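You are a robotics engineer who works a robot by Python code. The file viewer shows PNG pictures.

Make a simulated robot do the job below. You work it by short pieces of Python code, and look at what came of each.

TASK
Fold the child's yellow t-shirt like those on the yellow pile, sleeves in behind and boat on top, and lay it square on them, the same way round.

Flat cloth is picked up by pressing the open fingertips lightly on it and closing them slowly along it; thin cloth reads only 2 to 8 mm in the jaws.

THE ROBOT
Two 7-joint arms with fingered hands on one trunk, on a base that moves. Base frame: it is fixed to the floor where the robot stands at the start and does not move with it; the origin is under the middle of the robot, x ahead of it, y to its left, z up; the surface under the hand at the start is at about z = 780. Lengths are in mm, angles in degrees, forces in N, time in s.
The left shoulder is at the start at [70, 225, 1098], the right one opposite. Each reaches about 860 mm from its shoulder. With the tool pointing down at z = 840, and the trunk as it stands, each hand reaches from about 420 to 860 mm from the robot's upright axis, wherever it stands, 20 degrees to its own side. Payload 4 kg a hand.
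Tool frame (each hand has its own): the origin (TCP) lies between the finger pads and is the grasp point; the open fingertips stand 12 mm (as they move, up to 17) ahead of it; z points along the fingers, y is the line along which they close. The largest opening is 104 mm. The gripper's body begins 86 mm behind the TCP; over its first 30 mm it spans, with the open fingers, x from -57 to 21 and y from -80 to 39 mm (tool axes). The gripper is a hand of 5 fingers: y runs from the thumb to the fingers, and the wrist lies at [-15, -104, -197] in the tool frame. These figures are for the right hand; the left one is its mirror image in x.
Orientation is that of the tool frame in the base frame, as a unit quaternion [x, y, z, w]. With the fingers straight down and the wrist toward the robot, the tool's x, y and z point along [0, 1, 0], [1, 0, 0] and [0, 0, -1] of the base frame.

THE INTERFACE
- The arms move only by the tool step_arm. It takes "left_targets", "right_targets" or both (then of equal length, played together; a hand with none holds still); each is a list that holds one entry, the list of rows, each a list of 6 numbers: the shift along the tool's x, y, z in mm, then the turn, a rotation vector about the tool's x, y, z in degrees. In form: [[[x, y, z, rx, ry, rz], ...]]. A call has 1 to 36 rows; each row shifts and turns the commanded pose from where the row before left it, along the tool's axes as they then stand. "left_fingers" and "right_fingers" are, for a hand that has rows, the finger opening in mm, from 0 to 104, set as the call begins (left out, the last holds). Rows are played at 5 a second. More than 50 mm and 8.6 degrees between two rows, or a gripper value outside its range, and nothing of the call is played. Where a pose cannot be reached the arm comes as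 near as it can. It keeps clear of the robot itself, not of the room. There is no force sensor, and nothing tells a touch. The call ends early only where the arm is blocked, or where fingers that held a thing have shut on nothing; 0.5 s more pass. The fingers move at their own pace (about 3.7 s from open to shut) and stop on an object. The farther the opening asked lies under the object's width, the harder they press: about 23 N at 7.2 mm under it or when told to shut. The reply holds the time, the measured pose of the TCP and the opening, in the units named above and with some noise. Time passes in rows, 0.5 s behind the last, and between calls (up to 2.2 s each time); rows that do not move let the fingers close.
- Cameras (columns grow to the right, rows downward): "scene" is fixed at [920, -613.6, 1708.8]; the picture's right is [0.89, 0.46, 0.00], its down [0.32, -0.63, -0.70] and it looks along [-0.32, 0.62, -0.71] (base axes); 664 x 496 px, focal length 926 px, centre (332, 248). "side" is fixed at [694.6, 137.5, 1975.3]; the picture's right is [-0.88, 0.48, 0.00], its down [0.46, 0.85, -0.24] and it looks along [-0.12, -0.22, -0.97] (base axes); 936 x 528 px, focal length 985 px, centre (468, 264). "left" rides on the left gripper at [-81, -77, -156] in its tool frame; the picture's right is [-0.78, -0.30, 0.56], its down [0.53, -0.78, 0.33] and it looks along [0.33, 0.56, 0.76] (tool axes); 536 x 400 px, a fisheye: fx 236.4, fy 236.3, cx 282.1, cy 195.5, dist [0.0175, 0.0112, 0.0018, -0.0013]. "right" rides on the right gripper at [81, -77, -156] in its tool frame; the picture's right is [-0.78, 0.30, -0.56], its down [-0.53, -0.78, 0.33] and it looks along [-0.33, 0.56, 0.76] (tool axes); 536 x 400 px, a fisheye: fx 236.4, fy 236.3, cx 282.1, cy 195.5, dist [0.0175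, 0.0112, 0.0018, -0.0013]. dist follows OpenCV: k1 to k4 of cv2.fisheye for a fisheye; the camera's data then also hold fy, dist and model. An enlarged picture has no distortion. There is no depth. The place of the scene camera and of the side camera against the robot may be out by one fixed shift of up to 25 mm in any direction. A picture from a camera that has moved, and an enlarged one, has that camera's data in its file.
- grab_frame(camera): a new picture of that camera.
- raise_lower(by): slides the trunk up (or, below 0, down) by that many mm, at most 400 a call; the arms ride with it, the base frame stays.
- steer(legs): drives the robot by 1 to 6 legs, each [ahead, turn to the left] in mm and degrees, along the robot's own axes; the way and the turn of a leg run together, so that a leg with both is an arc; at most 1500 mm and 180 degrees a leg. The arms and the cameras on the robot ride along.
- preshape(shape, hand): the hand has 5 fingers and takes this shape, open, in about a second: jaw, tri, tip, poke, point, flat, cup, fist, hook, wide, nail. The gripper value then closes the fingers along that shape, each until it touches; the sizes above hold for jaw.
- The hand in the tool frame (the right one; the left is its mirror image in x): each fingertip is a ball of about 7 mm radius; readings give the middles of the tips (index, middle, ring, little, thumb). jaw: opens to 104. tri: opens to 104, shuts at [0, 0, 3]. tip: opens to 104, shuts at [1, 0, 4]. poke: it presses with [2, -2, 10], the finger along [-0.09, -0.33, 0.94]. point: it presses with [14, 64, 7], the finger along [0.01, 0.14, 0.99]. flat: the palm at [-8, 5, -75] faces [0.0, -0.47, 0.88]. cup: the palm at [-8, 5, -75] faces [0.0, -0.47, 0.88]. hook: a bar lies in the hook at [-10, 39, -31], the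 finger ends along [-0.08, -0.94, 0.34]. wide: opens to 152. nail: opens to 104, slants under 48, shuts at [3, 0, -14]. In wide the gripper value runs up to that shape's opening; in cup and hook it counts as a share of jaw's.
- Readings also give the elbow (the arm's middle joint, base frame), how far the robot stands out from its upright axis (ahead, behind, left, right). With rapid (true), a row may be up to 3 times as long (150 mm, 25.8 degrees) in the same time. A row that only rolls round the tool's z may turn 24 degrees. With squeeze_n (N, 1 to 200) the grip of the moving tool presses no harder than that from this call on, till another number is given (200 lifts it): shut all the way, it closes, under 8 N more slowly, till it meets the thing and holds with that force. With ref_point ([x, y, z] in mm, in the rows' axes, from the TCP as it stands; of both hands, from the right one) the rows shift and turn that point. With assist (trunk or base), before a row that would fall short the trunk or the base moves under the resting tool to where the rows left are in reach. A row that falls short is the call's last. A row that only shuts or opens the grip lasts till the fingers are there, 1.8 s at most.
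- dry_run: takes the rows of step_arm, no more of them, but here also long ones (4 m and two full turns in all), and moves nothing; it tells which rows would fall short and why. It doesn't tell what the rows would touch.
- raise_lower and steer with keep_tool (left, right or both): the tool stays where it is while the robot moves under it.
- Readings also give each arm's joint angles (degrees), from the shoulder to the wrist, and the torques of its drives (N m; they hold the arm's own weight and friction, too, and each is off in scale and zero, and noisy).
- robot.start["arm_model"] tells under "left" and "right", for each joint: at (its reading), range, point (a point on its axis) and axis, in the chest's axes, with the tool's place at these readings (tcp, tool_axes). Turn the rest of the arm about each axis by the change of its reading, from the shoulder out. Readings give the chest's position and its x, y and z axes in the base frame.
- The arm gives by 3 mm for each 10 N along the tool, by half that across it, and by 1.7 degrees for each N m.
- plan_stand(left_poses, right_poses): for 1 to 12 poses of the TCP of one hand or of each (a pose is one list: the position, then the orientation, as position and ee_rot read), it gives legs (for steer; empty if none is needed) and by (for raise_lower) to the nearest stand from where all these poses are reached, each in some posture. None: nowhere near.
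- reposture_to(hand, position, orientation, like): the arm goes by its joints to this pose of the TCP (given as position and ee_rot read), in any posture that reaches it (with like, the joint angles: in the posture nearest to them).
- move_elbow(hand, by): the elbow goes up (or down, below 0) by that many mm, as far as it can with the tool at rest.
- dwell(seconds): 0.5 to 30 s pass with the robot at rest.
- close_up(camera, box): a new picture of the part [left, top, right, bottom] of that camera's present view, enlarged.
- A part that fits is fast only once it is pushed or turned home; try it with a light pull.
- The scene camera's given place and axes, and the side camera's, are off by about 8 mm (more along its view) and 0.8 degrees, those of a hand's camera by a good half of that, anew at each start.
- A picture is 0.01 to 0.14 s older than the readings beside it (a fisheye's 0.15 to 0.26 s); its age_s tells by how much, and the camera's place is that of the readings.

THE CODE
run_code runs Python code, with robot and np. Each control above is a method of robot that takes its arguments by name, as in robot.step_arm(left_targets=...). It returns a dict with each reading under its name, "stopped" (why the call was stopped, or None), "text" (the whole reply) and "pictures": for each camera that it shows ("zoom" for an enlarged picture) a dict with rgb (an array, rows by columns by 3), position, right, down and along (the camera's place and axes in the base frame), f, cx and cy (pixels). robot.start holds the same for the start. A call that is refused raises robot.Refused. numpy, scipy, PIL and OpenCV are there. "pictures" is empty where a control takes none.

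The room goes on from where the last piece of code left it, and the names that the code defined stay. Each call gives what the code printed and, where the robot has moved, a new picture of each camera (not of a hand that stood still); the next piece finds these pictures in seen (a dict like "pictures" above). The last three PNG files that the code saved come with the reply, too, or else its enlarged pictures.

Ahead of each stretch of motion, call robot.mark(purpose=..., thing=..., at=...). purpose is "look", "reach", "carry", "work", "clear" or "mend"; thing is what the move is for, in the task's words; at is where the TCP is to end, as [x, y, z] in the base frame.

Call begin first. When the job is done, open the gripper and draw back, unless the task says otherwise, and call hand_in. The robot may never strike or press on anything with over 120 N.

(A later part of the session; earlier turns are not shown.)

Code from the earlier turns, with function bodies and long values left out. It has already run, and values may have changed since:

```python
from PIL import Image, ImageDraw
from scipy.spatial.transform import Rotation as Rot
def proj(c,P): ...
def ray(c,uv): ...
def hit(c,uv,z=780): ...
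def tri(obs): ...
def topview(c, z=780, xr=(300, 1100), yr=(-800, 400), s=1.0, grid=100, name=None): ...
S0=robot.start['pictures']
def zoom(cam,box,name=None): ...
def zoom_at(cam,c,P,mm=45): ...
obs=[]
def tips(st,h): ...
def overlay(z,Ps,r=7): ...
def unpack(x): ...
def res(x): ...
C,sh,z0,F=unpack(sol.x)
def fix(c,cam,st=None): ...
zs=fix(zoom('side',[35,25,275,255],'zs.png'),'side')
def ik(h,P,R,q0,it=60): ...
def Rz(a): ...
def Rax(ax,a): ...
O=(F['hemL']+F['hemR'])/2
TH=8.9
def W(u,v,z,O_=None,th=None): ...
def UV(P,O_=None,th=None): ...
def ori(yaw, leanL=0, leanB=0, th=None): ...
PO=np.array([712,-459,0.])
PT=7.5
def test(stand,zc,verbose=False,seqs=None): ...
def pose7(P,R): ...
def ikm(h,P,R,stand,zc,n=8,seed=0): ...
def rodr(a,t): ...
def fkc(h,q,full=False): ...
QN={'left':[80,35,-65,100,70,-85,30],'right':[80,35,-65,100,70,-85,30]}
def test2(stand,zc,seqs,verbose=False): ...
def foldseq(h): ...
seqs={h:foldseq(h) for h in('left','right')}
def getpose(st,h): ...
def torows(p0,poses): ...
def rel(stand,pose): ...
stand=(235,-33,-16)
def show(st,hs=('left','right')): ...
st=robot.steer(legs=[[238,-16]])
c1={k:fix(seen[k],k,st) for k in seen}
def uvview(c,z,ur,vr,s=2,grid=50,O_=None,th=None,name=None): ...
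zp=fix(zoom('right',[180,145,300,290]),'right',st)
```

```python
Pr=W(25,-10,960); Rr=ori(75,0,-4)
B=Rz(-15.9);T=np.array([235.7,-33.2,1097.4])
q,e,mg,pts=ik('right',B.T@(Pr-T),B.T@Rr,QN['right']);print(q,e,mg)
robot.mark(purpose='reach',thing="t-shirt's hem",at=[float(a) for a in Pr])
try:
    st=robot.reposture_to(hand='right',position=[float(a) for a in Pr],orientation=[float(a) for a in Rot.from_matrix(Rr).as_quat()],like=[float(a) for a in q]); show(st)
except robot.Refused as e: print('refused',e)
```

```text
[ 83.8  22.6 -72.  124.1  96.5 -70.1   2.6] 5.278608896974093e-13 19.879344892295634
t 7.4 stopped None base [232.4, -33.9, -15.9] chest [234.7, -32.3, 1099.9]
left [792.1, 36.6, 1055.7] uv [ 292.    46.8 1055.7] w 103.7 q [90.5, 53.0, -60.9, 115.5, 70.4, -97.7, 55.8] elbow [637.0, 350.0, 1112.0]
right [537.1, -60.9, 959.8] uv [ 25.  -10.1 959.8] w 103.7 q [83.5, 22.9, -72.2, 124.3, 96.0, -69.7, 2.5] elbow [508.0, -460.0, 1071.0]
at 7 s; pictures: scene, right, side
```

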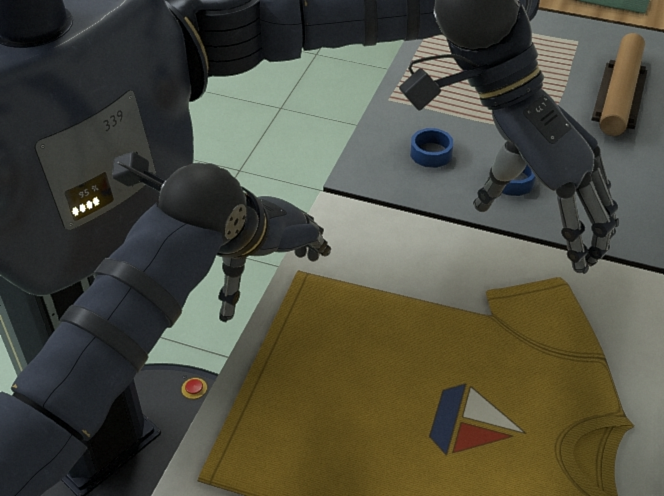

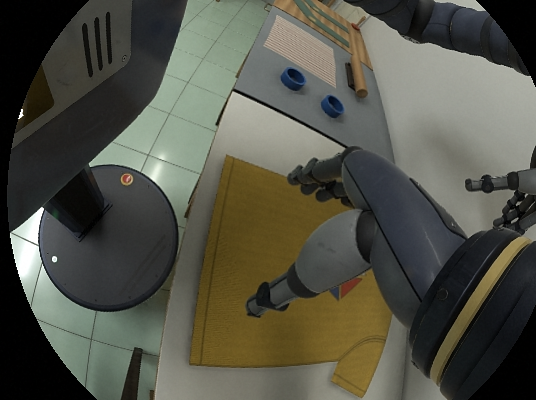

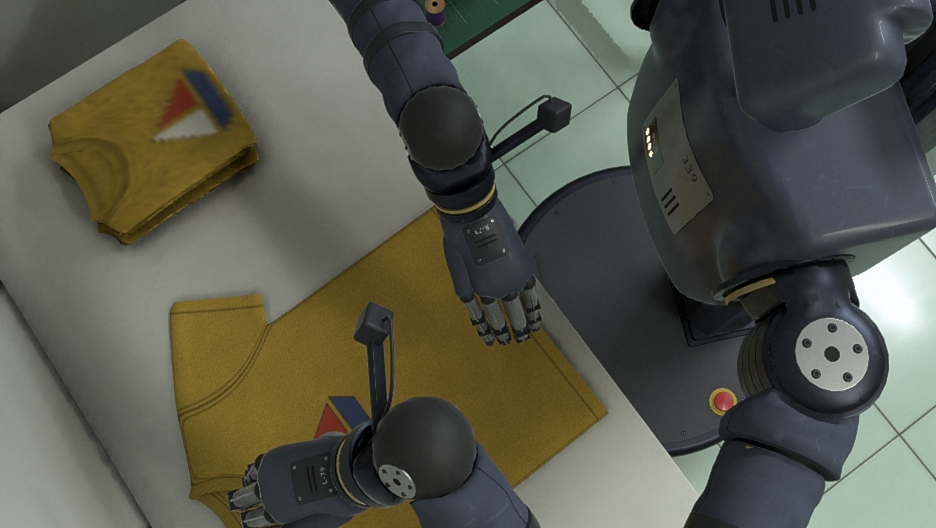

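```python
from scipy.interpolate import PchipInterpolator
from scipy.spatial.transform import Slerp
CMD={h:getpose(st,h) for h in('left','right')}
def interp(p0,wps,n,ts=None,ease=True):
    Ps=np.array([p0[0]]+[w[0] for w in wps]); Rs=Rot.from_matrix([p0[1]]+[w[1] for w in wps])
    if ts is None:
        d=np.linalg.norm(np.diff(Ps,axis=0),axis=1)+1e-3+2*np.degrees((Rs[:-1].inv()*Rs[1:]).magnitude()); ts=np.r_[0,np.cumsum(d)]
    ts=np.asarray(ts,float)/ts[-1]
    s=np.arange(1,n+1)/n
    if ease: s=0.45*s+0.55*(0.5-0.5*np.cos(np.pi*s))
    s=np.clip(s,0,1)
    f=PchipInterpolator(ts,Ps); g=Slerp(ts,Rs)
    return [(f(t),g(t).as_matrix()) for t in s]
def play(paths,fingers=None,dry=False,**kw):
    a={}
    for h,p in paths.items():
        rows=torows(CMD[h],p); a[h+'_targets']=[rows]
        if not dry:
            r=np.array(rows); assert np.linalg.norm(r[:,:3],axis=1).max()<50 and np.linalg.norm(r[:,3:],axis=1).max()<8.6,(np.linalg.norm(r[:,:3],axis=1).max(),np.linalg.norm(r[:,3:],axis=1).max())
            if fingers is not None: a[h+'_fingers']=float(fingers[h] if isinstance(fingers,dict) else fingers)
    if dry:
        r=robot.dry_run(**a); print(r['text'][:900]); return r
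    global st
    st=robot.step_arm(**a,**kw)
    for h,p in paths.items(): CMD[h]=p[-1]
    print('t',st['t'],'stopped',st['stopped'],'chest',st['chest position'])
    for h in paths:
        P,R=getpose(st,h); print(h,'uvz',UV(P),'err',Rz(TH).T@(P-CMD[h][0]),'rot',Rot.from_matrix(CMD[h][1].T@R).as_rotvec(degrees=True),'w',st[h+'_width'],'elbow',st[h+'_elbow'],'\n   tips z',tips(st,h)[:,2]-7,'tq',st[h+'_joint torques'])
    extra=[l for l in st['text'].split('\n') if not any(l.startswith(k) for k in ('t:','left_','right_','trunk','robot x','stands','chest'))]
    if extra: print(extra)
    return st
BL,BR=5,-3
UL,UR=404,17
def both(v,z,lL=0,lR=0,du=0): return {'left':(W(UL+du,v,z),ori(-90,lL,BL)),'right':(W(UR-du,v,z),ori(90,lR,BR))}
plan=[both(85,815),both(85,795),both(0,900),both(-95,950),both(20,880),both(100,797,35,25),both(120,850,20,10),both(-55,830),both(-55,797),both(110,945),both(-60,800,-25,-35)]
play({h:[p[h] for p in plan] for h in('left','right')},dry=True)
```

```text
every row is in reach
left fingertips at the last pose, as now bent (base frame): [[924.0, -102.0, 773.0], [941.0, -100.0, 773.0], [958.0, -100.0, 777.0], [972.0, -103.0, 797.0], [909.0, 2.0, 823.0]]
right fingertips at the last pose, as now bent (base frame): [[525.0, -64.0, 831.0], [541.0, -60.0, 830.0], [558.0, -59.0, 832.0], [576.0, -69.0, 846.0], [542.0, -159.0, 765.0]]
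at 7 s; pictures: scene, side
```

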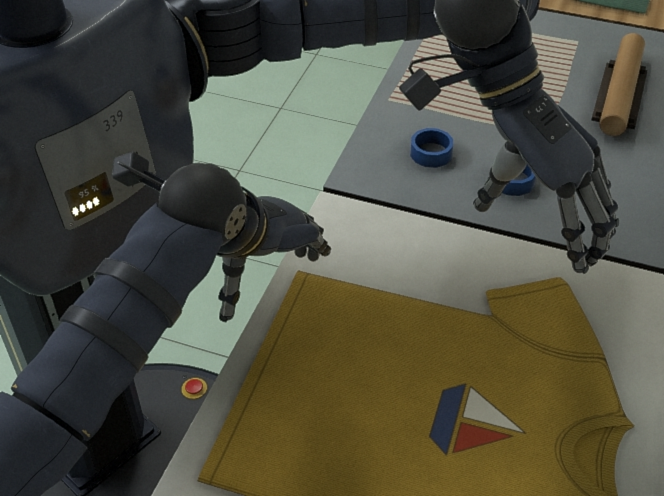

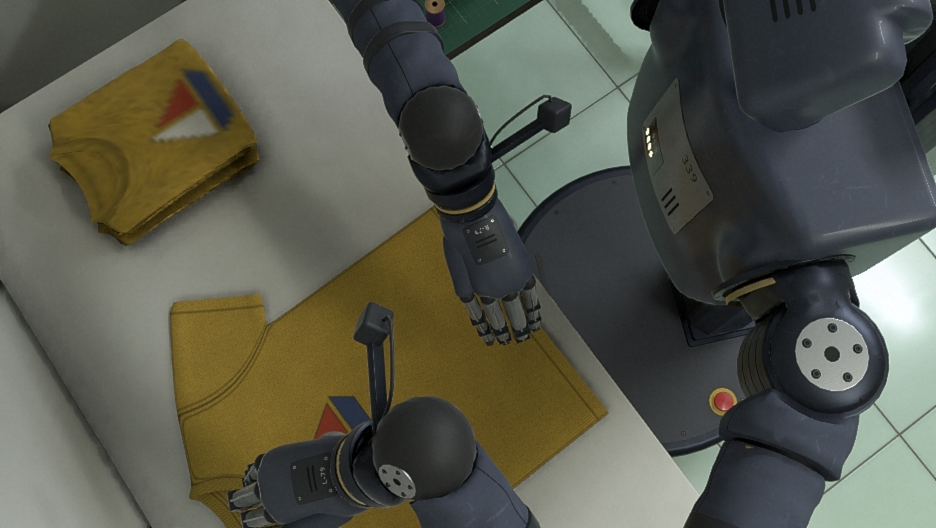

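```python
tgt=both(85,812)
robot.mark(purpose='reach',thing="t-shirt's left fold line, at shoulder and hem",at=[float(a) for a in tgt['left'][0]])
paths={'left':interp(CMD['left'],[(W(392,82,880),ori(-80,0,BL)),tgt['left']],15),'right':interp(CMD['right'],[(W(UR,75,860),ori(88,0,BR)),tgt['right']],15)}
play(paths,42)
print(st['left_fingertips'],st['right_fingertips'])
def look(h,name=None,box=None):
    box=box or ([215,140,345,310] if h=='right' else [215,140,345,310])
    return fix(zoom(h,box,name),h,st)
zl=look('left');zr=look('right')
Image.fromarray(np.hstack([zl['rgb'],zr['rgb']])).save('a.png')
```

```text
t 10.8 stopped None chest [234.9, -32.3, 1097.3]
left uvz [403.7  85.  812.1] err [-0.3 -0.   0.1] rot [-0.2 -0.1 -0.1] w 42.2 elbow [615.0, 360.0, 1008.0] 
   tips z [800.8 801.7 807.7 821.7 801.9] tq [19.11, 3.94, 6.64, 1.03, 0.8, 0.47, -0.03]
right uvz [ 16.7  84.4 812.2] err [-0.3 -0.6  0.2] rot [ 0.2  0.1 -0. ] w 42.2 elbow [532.0, -377.0, 987.0] 
   tips z [802.2 800.6 804.1 815.5 802.1] tq [11.77, -0.47, 8.78, 2.01, 0.2, 1.02, 0.3]
["left joints allow a turn about the tool's z of: [120.0, -210.0]", "right joints allow a turn about the tool's z of: [80.0, -100.0]"]
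[[-6.1, 27.7, 3.9], [10.7, 28.4, 4.4], [27.7, 29.6, -0.1], [41.2, 30.9, -13.0], [0.3, -27.8, 3.2]] [[6.8, 28.2, 3.3], [-10.0, 28.4, 4.0], [-27.1, 29.3, -0.5], [-41.7, 30.7, -12.7], [-0.2, -28.1, 3.2]]
at 11 s; pictures: scene, right, left, side, a.png
```

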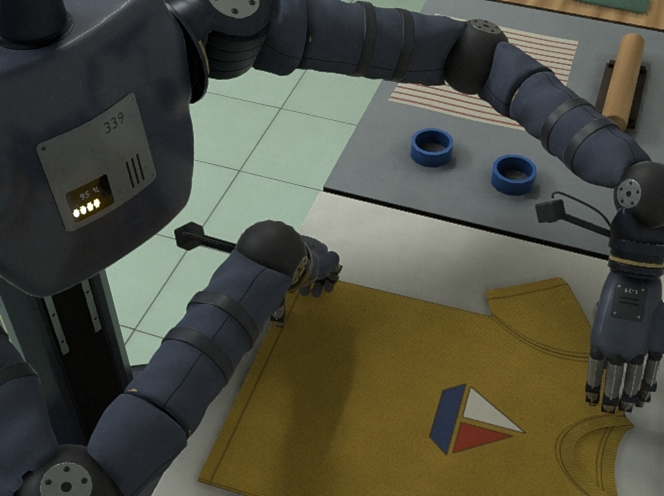

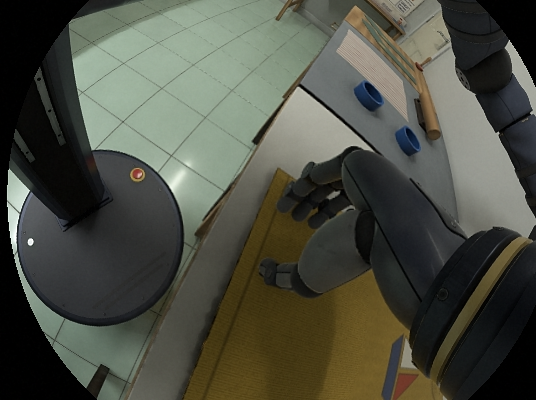

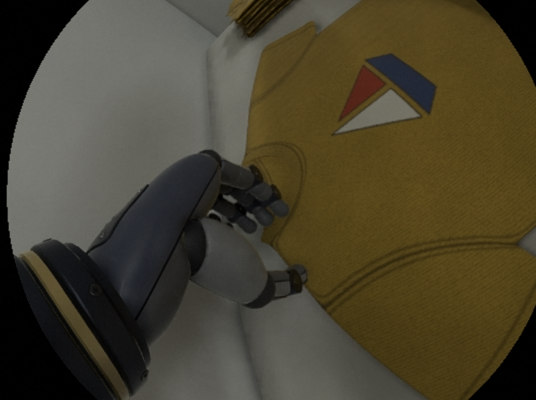

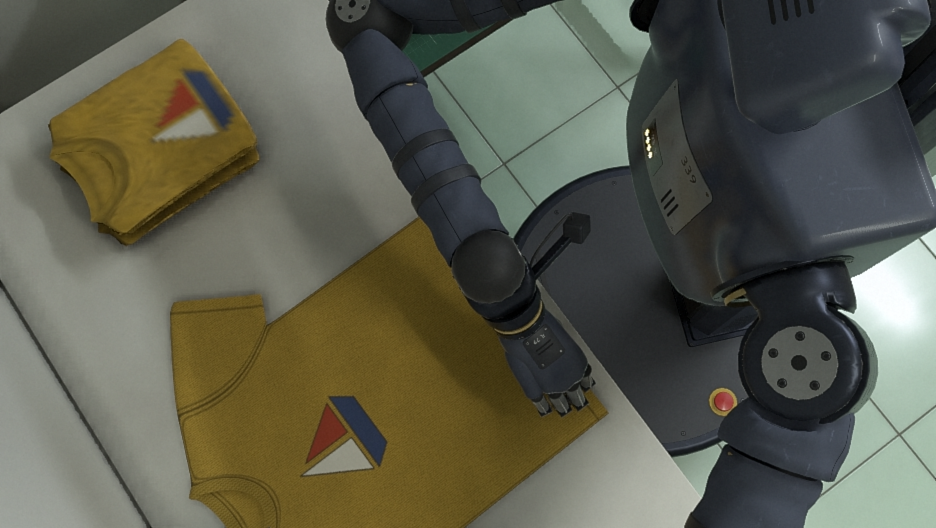

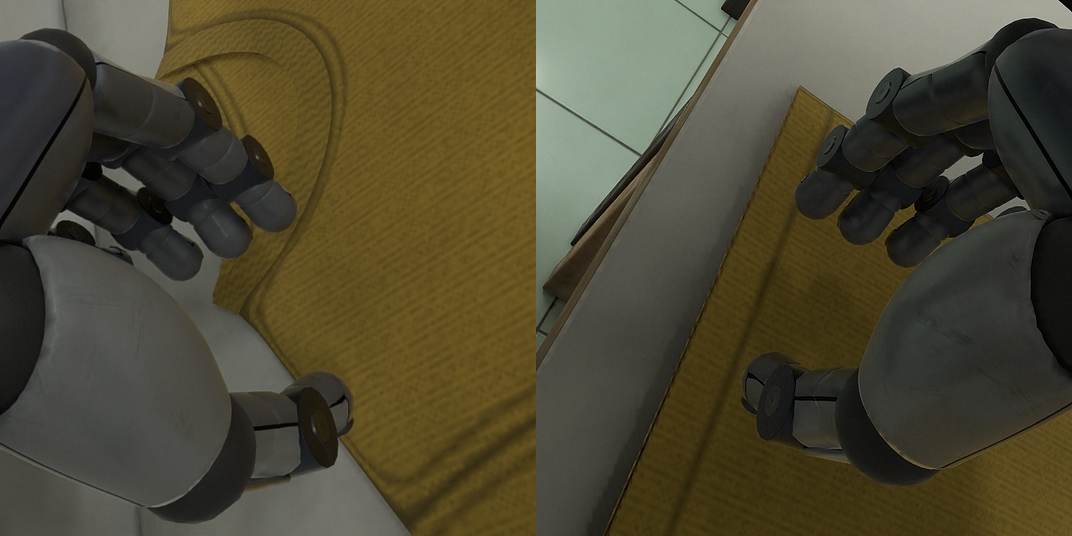

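```python
def uvbox(c,z): return z
zz=fix(zoom('right',[225,220,275,290],'a.png'),'right',st)
c2={k:fix(seen[k],k,st) for k in seen}
zm=fix(zoom('left',[320,45,445,145],'b.png'),'left',st)
print(tri([(zr,(264,87))]+[(dict(position=fix(S0[c],c)['position'],right=[1,0,0],down=[0,1,0],along=Rot.from_rotvec(np.radians(C[c][1])).apply(d),f=1,cx=0,cy=0),(0,0)) for c,k,d in obs if k=='hemL']))
print(hit(zr,(264,87),783),F['hemL'])
```

```text
(array([485. , 109.9, 783. ]), [0.6, 0.4, 0.3, 0.2, 0.3])
[484.9 110.7 783. ] [485.  109.8 782.8]
at 11 s; pictures: a.png, b.png
```

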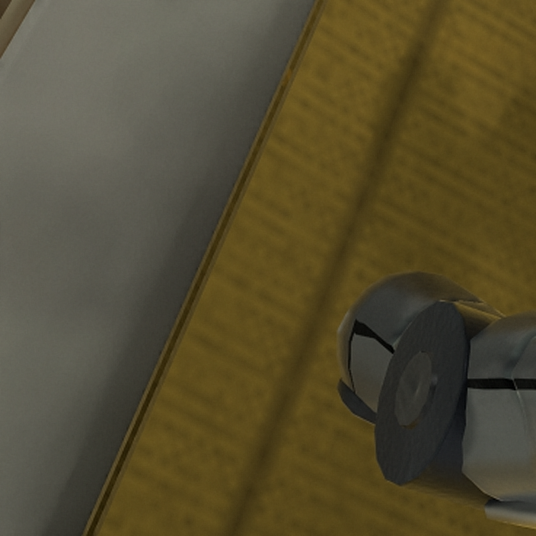

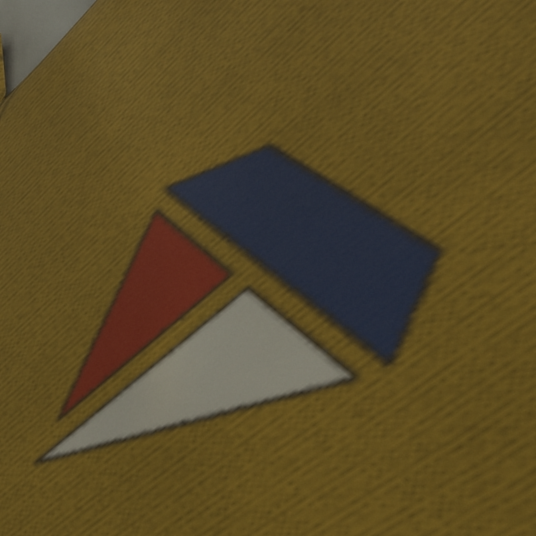

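```python
tgt=both(85,792.5)
robot.mark(purpose='reach',thing="t-shirt's left fold line, at shoulder and hem",at=[float(a) for a in tgt['left'][0]])
play({h:interp(CMD[h],[tgt[h]],4) for h in tgt})
print(st['left_fingertips'],st['right_fingertips'])
def look2(name='a.png',box=[235,165,335,300]):
    global zl,zr
    zl=look('left',box=box);zr=look('right',box=box)
    Image.fromarray(np.hstack([zl['rgb'],zr['rgb']])).save(name)
look2()
```

```text
t 12.1 stopped None chest [234.5, -32.4, 1097.4]
left uvz [403.9  84.7 793.1] err [-0.1 -0.3  0.6] rot [-0.2  0.  -0.2] w 42.2 elbow [614.0, 358.0, 1000.0] 
   tips z [781.5 782.7 788.7 802.8 782.9] tq [18.48, 4.0, 6.33, 1.09, 0.67, 0.44, -0.04]
right uvz [ 16.4  85.1 793.5] err [-0.6  0.1  1. ] rot [-0. -0. -0.] w 42.6 elbow [528.0, -377.0, 977.0] 
   tips z [782.  783.3 785.6 797.  783.2] tq [10.39, -0.47, 6.81, 1.74, 0.22, 0.52, 0.29]
["left joints allow a turn about the tool's z of: [120.0, -210.0]", "right joints allow a turn about the tool's z of: [80.0, -100.0]"]
[[-6.1, 27.3, 4.2], [10.7, 28.4, 4.4], [27.7, 29.6, -0.1], [41.2, 30.9, -13.0], [0.3, -27.8, 3.2]] [[6.0, 26.8, 4.8], [-10.6, 27.7, 2.7], [-27.1, 29.3, -0.5], [-41.7, 30.7, -12.7], [0.0, -28.9, 3.3]]
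at 12 s; pictures: scene, right, left, side, a.png
```

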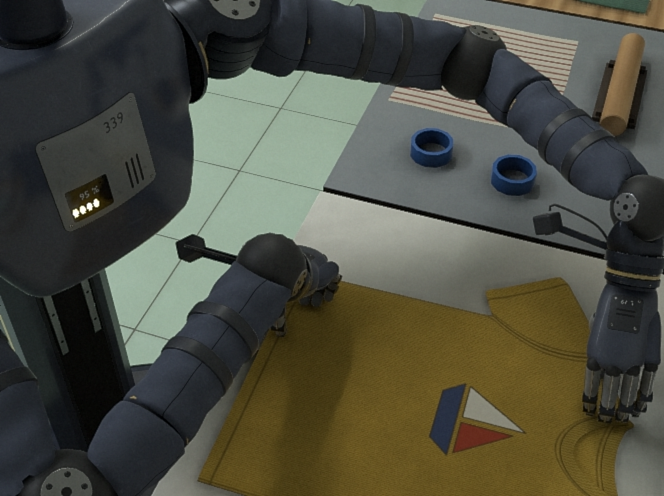

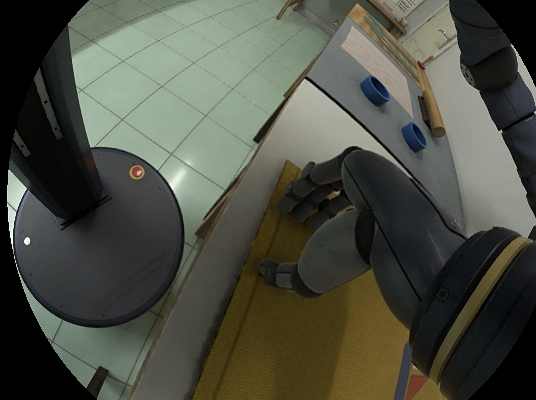

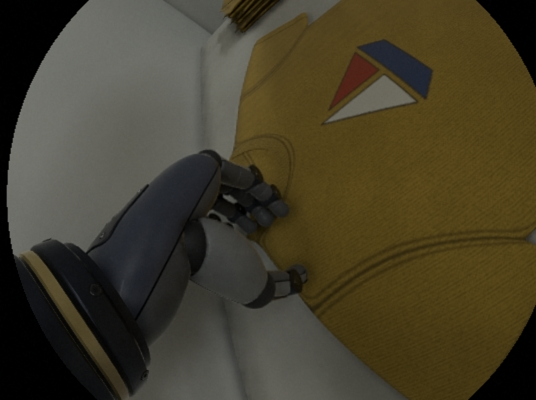

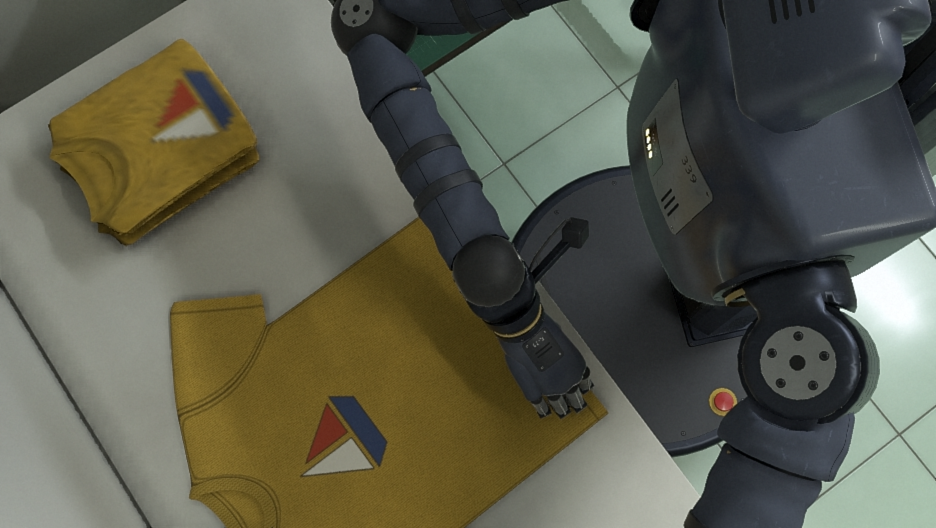

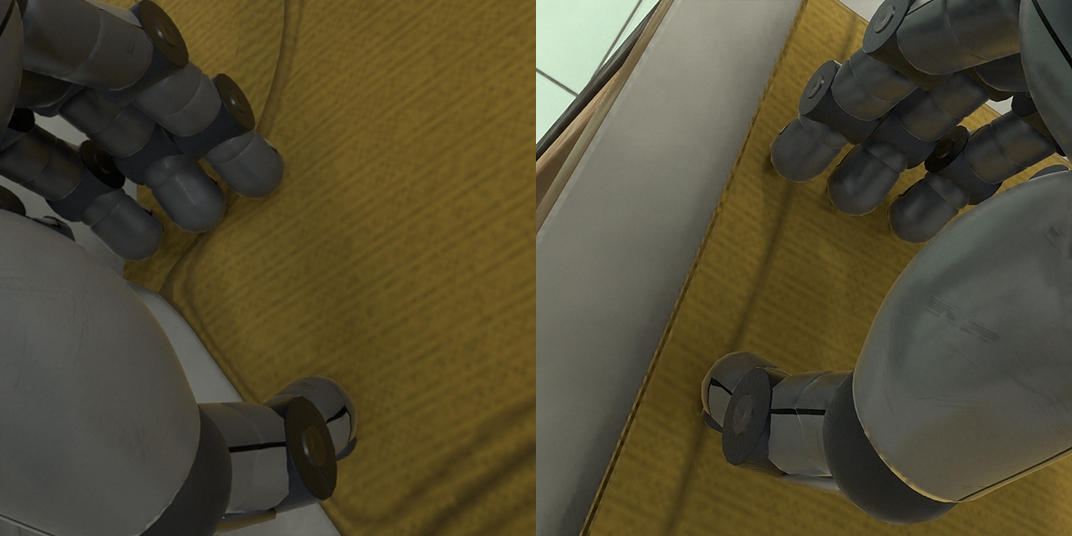

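```python
robot.mark(purpose='reach',thing="t-shirt's left fold line, at shoulder and hem",at=[float(a) for a in W(UL,85,791.3)])
tg={'left':both(85,791.2)['left'],'right':both(85,792.2)['right']}
play({h:[tg[h]]*9 for h in tg},0)
print(st['left_fingertips'],st['right_fingertips'])
look2()
```

```text
t 14.4 stopped None chest [233.8, -32.6, 1097.3]
left uvz [402.8  85.  793.6] err [-1.2  0.   2.4] rot [-0.3  0.  -0.2] w 0.0 elbow [613.0, 358.0, 1000.0] 
   tips z [782.1 783.7 787.9 802.3 782.8] tq [17.24, 4.59, 5.27, 0.78, 0.08, 0.32, -0.04]
right uvz [ 15.6  85.  794.2] err [-1.4  0.   2. ] rot [ 0.1 -0.  -0. ] w 0.0 elbow [528.0, -376.0, 977.0] 
   tips z [783.2 781.7 785.  796.8 783.1] tq [10.94, -0.45, 6.55, 1.32, 0.1, 0.53, 0.2]
["left joints allow a turn about the tool's z of: [120.0, -210.0]", "right joints allow a turn about the tool's z of: [80.0, -100.0]"]
[[-4.4, 4.1, 4.2], [10.2, 3.4, 3.8], [27.0, 0.1, 1.1], [41.6, 1.7, -12.1], [1.0, -10.4, 3.9]] [[6.8, 3.0, 4.4], [-10.5, 4.4, 4.9], [-27.9, 0.1, 0.7], [-43.0, 2.2, -11.9], [-0.4, -13.2, 4.1]]
at 14 s; pictures: scene, right, left, side, a.png
```

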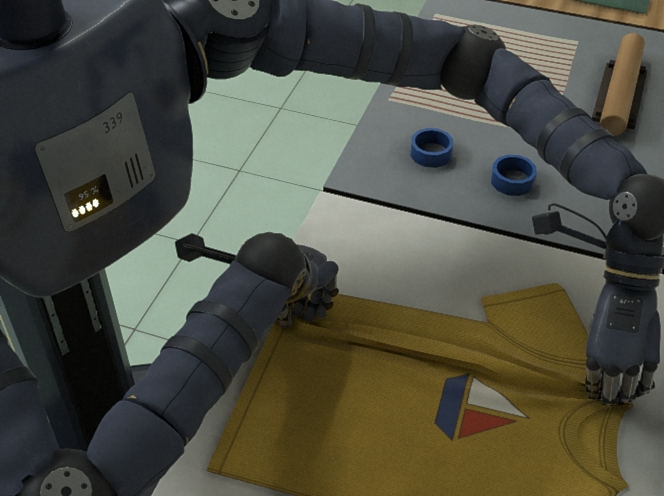

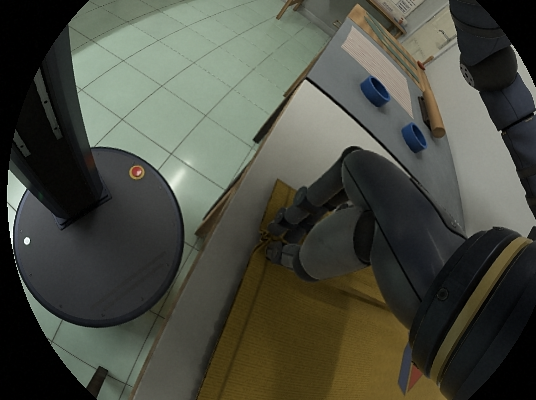

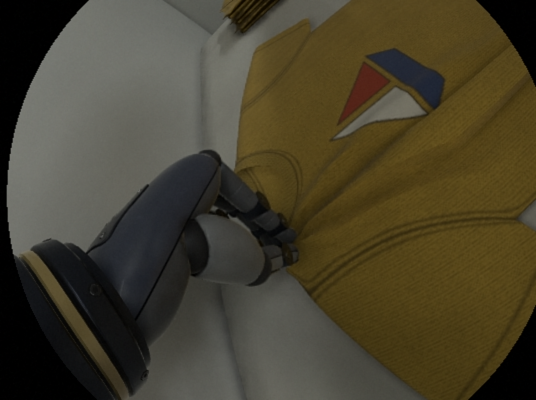

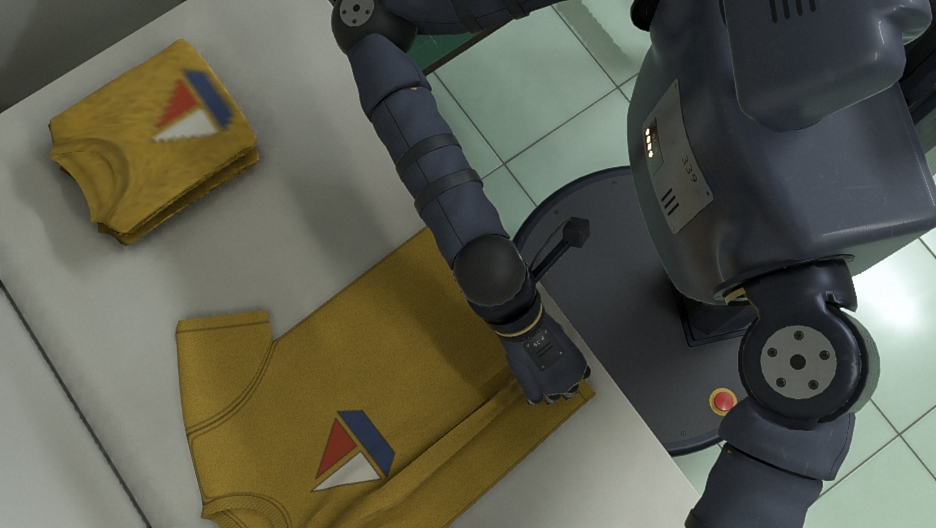

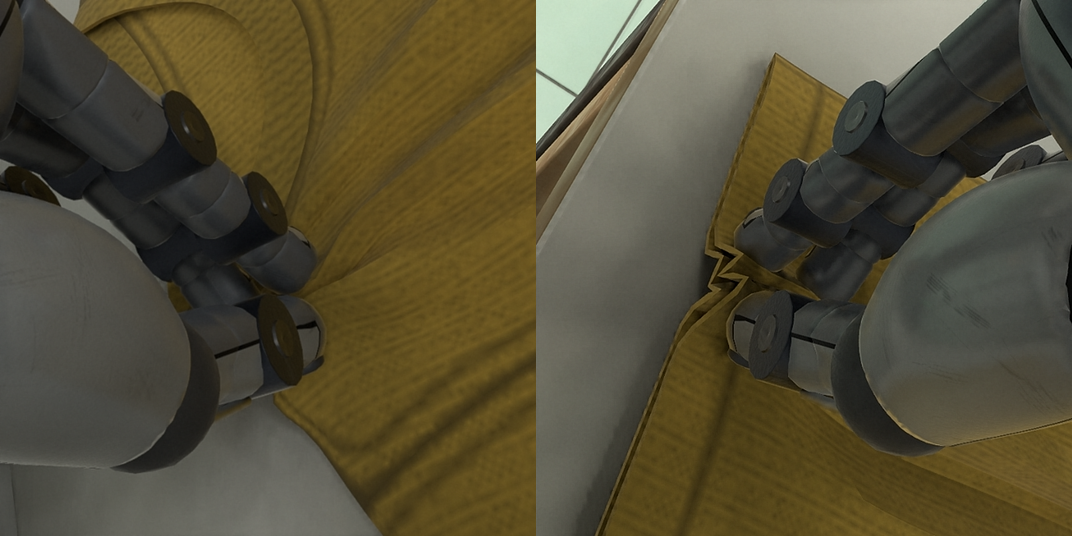

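```python
look2('b.png',[255,215,305,265])
robot.mark(purpose='work',thing="t-shirt's left side and sleeve, folded behind",at=[float(a) for a in W(UL,-95,955)])
w1=both(82,812);w2=both(62,850,du=1.5)
play({h:interp(CMD[h],[w1[h],w2[h]],5) for h in w1})
print(st['left_fingertips'],st['right_fingertips'])
look2('a.png',[215,165,345,315])
```

```text
t 16.3 stopped None chest [234.9, -32.4, 1097.3]
left uvz [405.5  61.9 850. ] err [ 0.  -0.1  0. ] rot [-0.1 -0.1 -0.2] w 0.0 elbow [628.0, 347.0, 1017.0] 
   tips z [838.9 841.3 844.2 858.6 842.8] tq [20.65, 3.52, 6.53, 1.1, 0.72, 0.51, -0.04]
right uvz [ 15.2  61.5 850.4] err [-0.3 -0.5  0.4] rot [ 0.1  0.1 -0. ] w 0.0 elbow [531.0, -397.0, 1007.0] 
   tips z [840.1 838.9 841.2 852.9 840.3] tq [11.89, -1.04, 8.4, 1.14, 0.35, 0.96, 0.23]
["left joints allow a turn about the tool's z of: [120.0, -210.0]", "right joints allow a turn about the tool's z of: [80.0, -120.0]"]
[[-7.4, 2.8, 3.5], [9.7, -2.8, 2.5], [27.5, -1.0, 1.2], [41.6, 1.7, -12.1], [-0.2, -0.3, 0.2]] [[6.1, 3.3, 3.6], [-9.7, 3.9, 4.0], [-27.9, 0.1, 0.7], [-43.0, 2.2, -11.9], [0.3, -12.6, 3.1]]
at 16 s; pictures: scene, right, left, side, b.png, a.png
```

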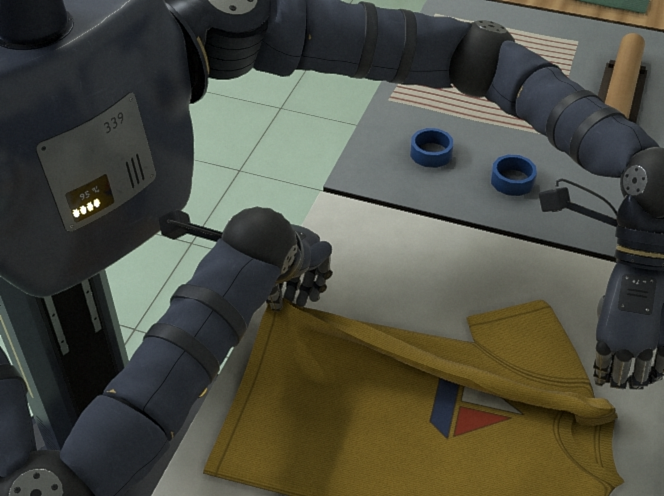

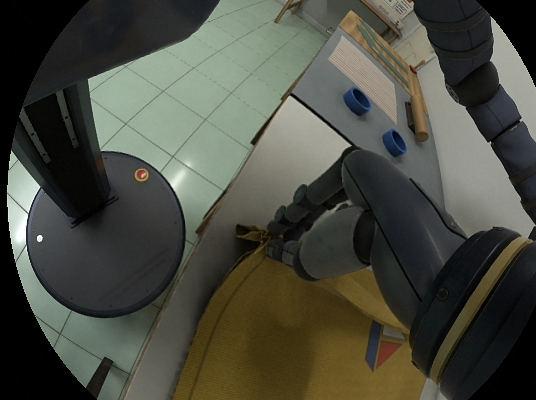

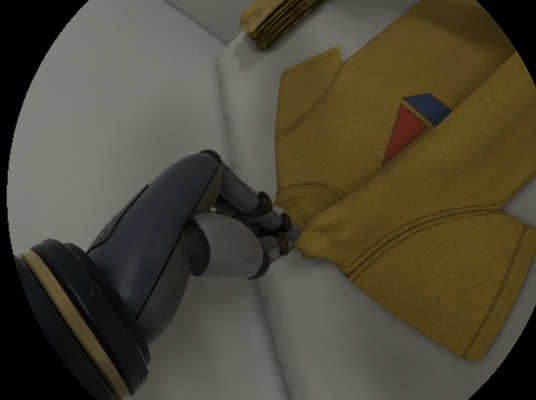

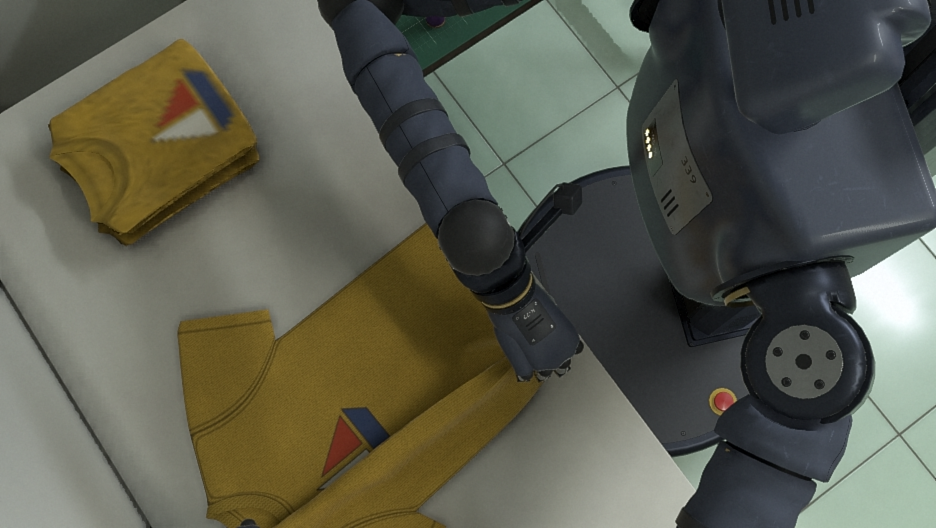

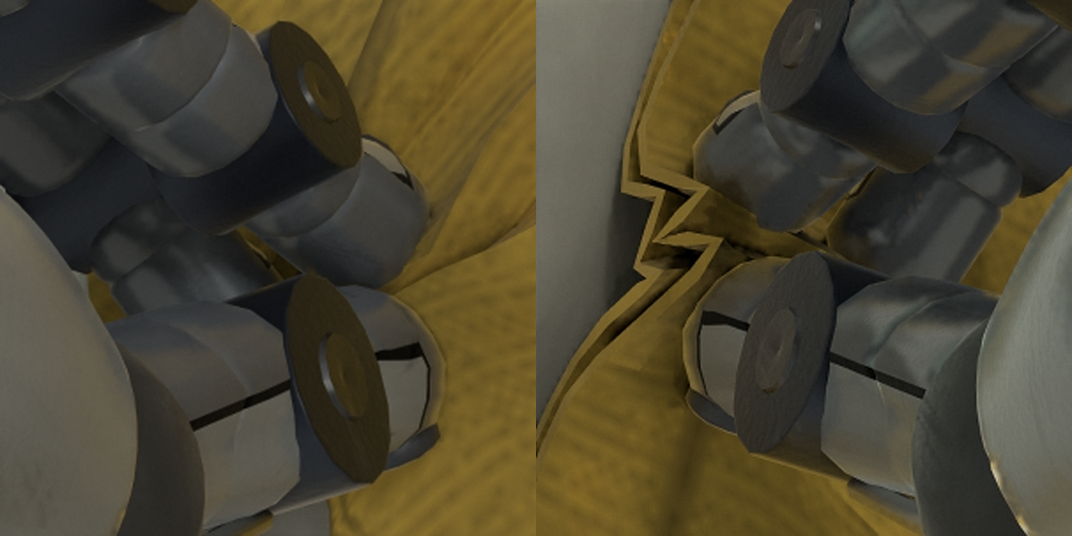

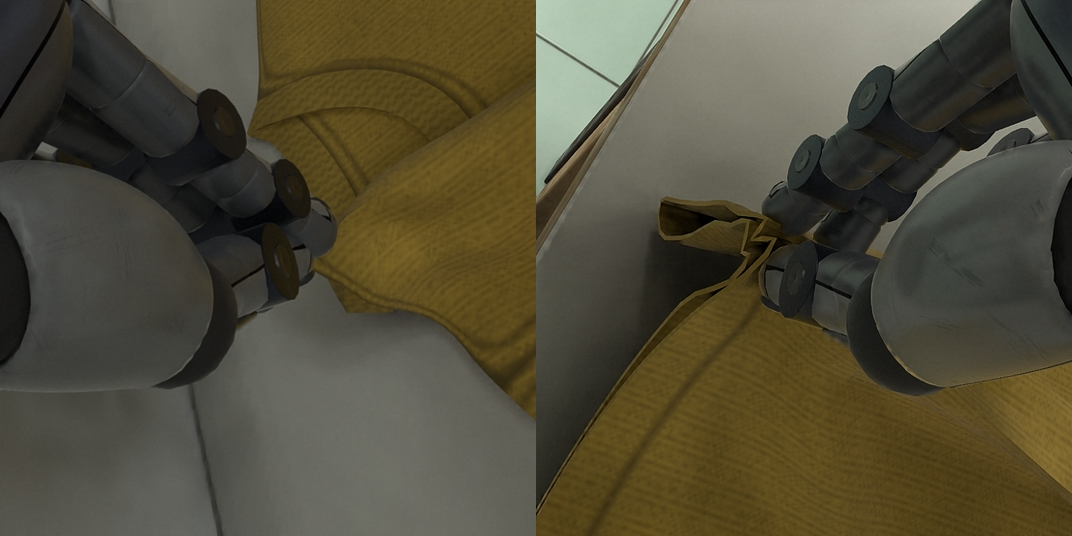

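```python
za=fix(zoom('scene',[540,350,664,470],'a.png'),'scene')
zb=fix(zoom('left',[265,170,385,290],'b.png'),'left',st)
zc=fix(zoom('side',[180,440,380,528]),'side')
ims=[uvview(z,790,(300,480),(-40,180),s=3,grid=20,name='t%d.png'%i) for i,z in enumerate((za,zb))]
Image.fromarray(np.hstack([np.array(Image.open('t%d.png'%i)) for i in range(2)])).save('c.png')
import os
for i in range(2): os.remove('t%d.png'%i)
```

```text
at 18 s; pictures: a.png, b.png, c.png
```

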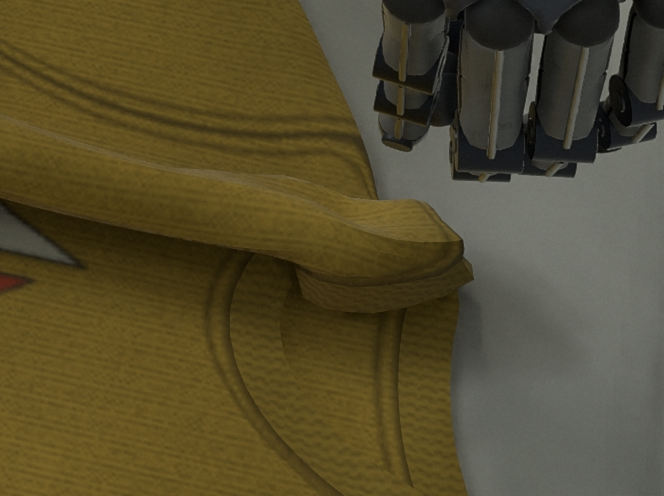

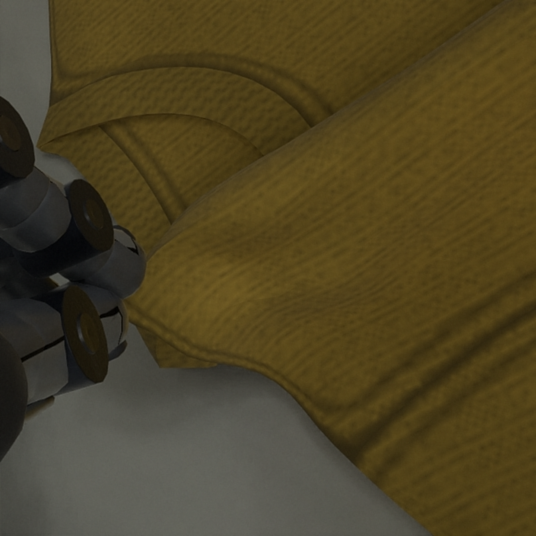

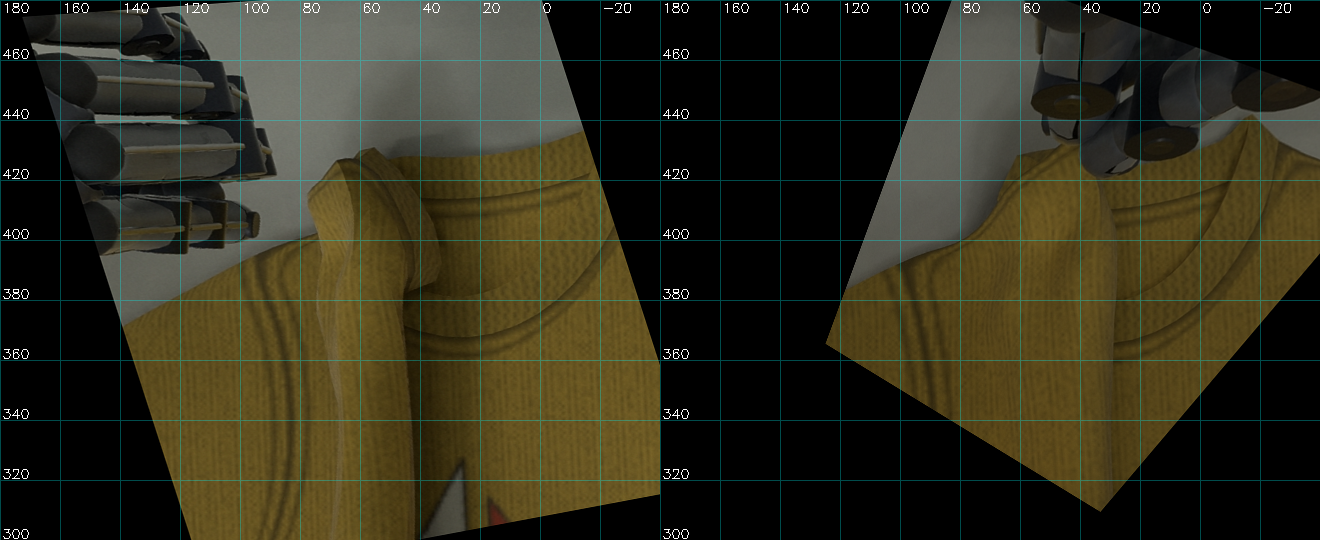

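```python
RL=ori(-90,0,BL)
robot.mark(purpose='mend',thing="t-shirt's left shoulder",at=[float(a) for a in W(401,53,797)])
play({'left':interp(CMD['left'],[(W(402,54,830),RL),(W(401,53,797),RL)],11,ts=[0,0.66,1],ease=False)},46)
print(st['left_fingertips'])
za=zoom('scene',[540,350,664,470]); zb=zoom('left',[235,170,355,290])
Image.fromarray(np.hstack([za['rgb'],zb['rgb'][20:516]])).save('a.png')
```

```text
t 20.4 stopped None chest [234.9, -32.3, 1097.6]
left uvz [400.9  52.5 796.9] err [-0.1 -0.5 -0.1] rot [-0.1 -0.1 -0.2] w 46.2 elbow [625.0, 340.0, 998.0] 
   tips z [785.5 787.  792.2 805.6 786.6] tq [20.17, 3.83, 6.47, 1.61, 0.59, 0.55, 0.04]
["left joints allow a turn about the tool's z of: [110.0, -210.0]"]
[[-5.5, 30.2, 4.0], [10.6, 30.1, 3.9], [26.7, 29.4, 0.1], [42.7, 32.1, -12.0], [-0.4, -31.5, 3.2]]
at 20 s; pictures: scene, left, side, a.png
```

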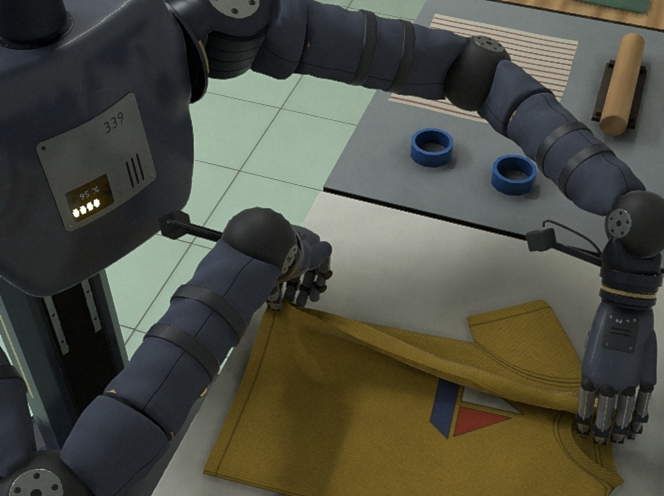

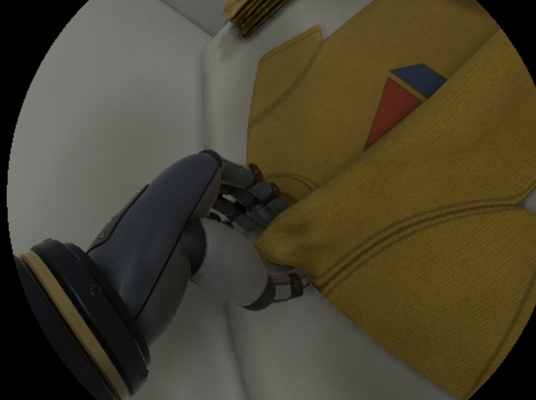

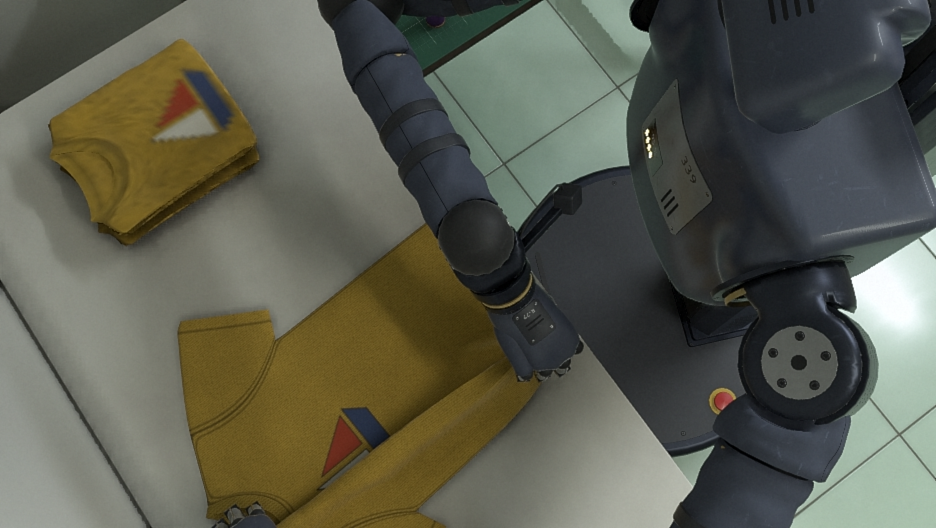

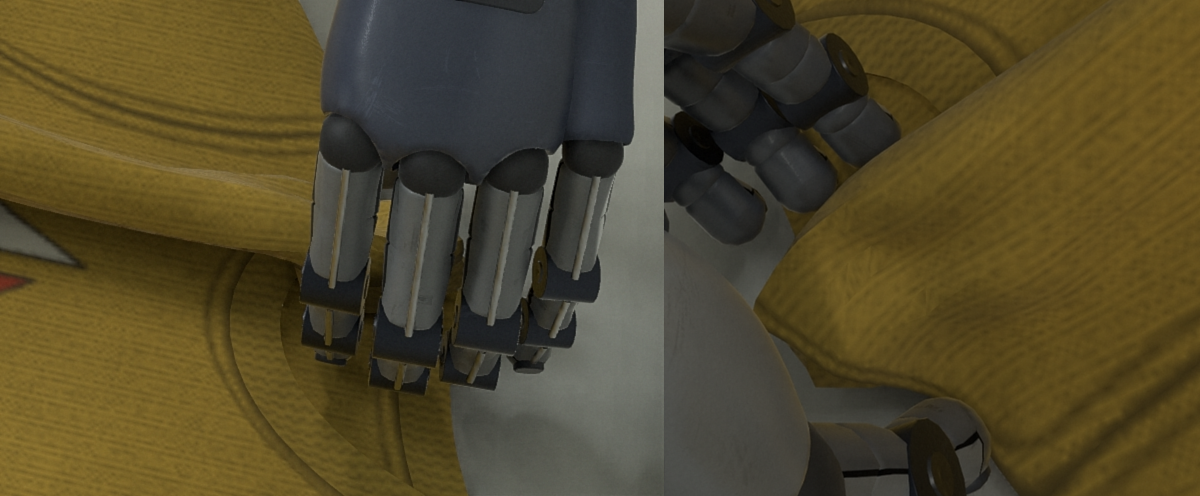

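```python
robot.mark(purpose='mend',thing="t-shirt's left shoulder",at=[float(a) for a in W(395,53,797)])
play({'left':[(W(397,53,797),RL)]+[(W(395,53,797),RL)]*8},0)
print(st['left_fingertips'])
za=zoom('scene',[540,350,664,470]); zb=zoom('left',[245,190,335,280])
Image.fromarray(np.hstack([za['rgb'],zb['rgb'][20:516]])).save('a.png')
```

```text
t 22.6 stopped None chest [234.8, -32.3, 1097.6]
left uvz [395.3  52.8 796.6] err [ 0.3 -0.2 -0.4] rot [-0.1 -0.1 -0.2] w 0.0 elbow [623.0, 344.0, 998.0] 
   tips z [784.8 786.  790.5 805.2 785.5] tq [20.3, 3.88, 6.48, 1.32, 0.63, 0.47, -0.02]
["left joints allow a turn about the tool's z of: [120.0, -210.0]"]
[[-5.8, 4.2, 4.3], [13.2, 4.3, 4.8], [27.7, -0.2, 1.5], [42.4, 2.1, -12.0], [1.5, -11.5, 4.2]]
at 23 s; pictures: scene, left, side, a.png
```

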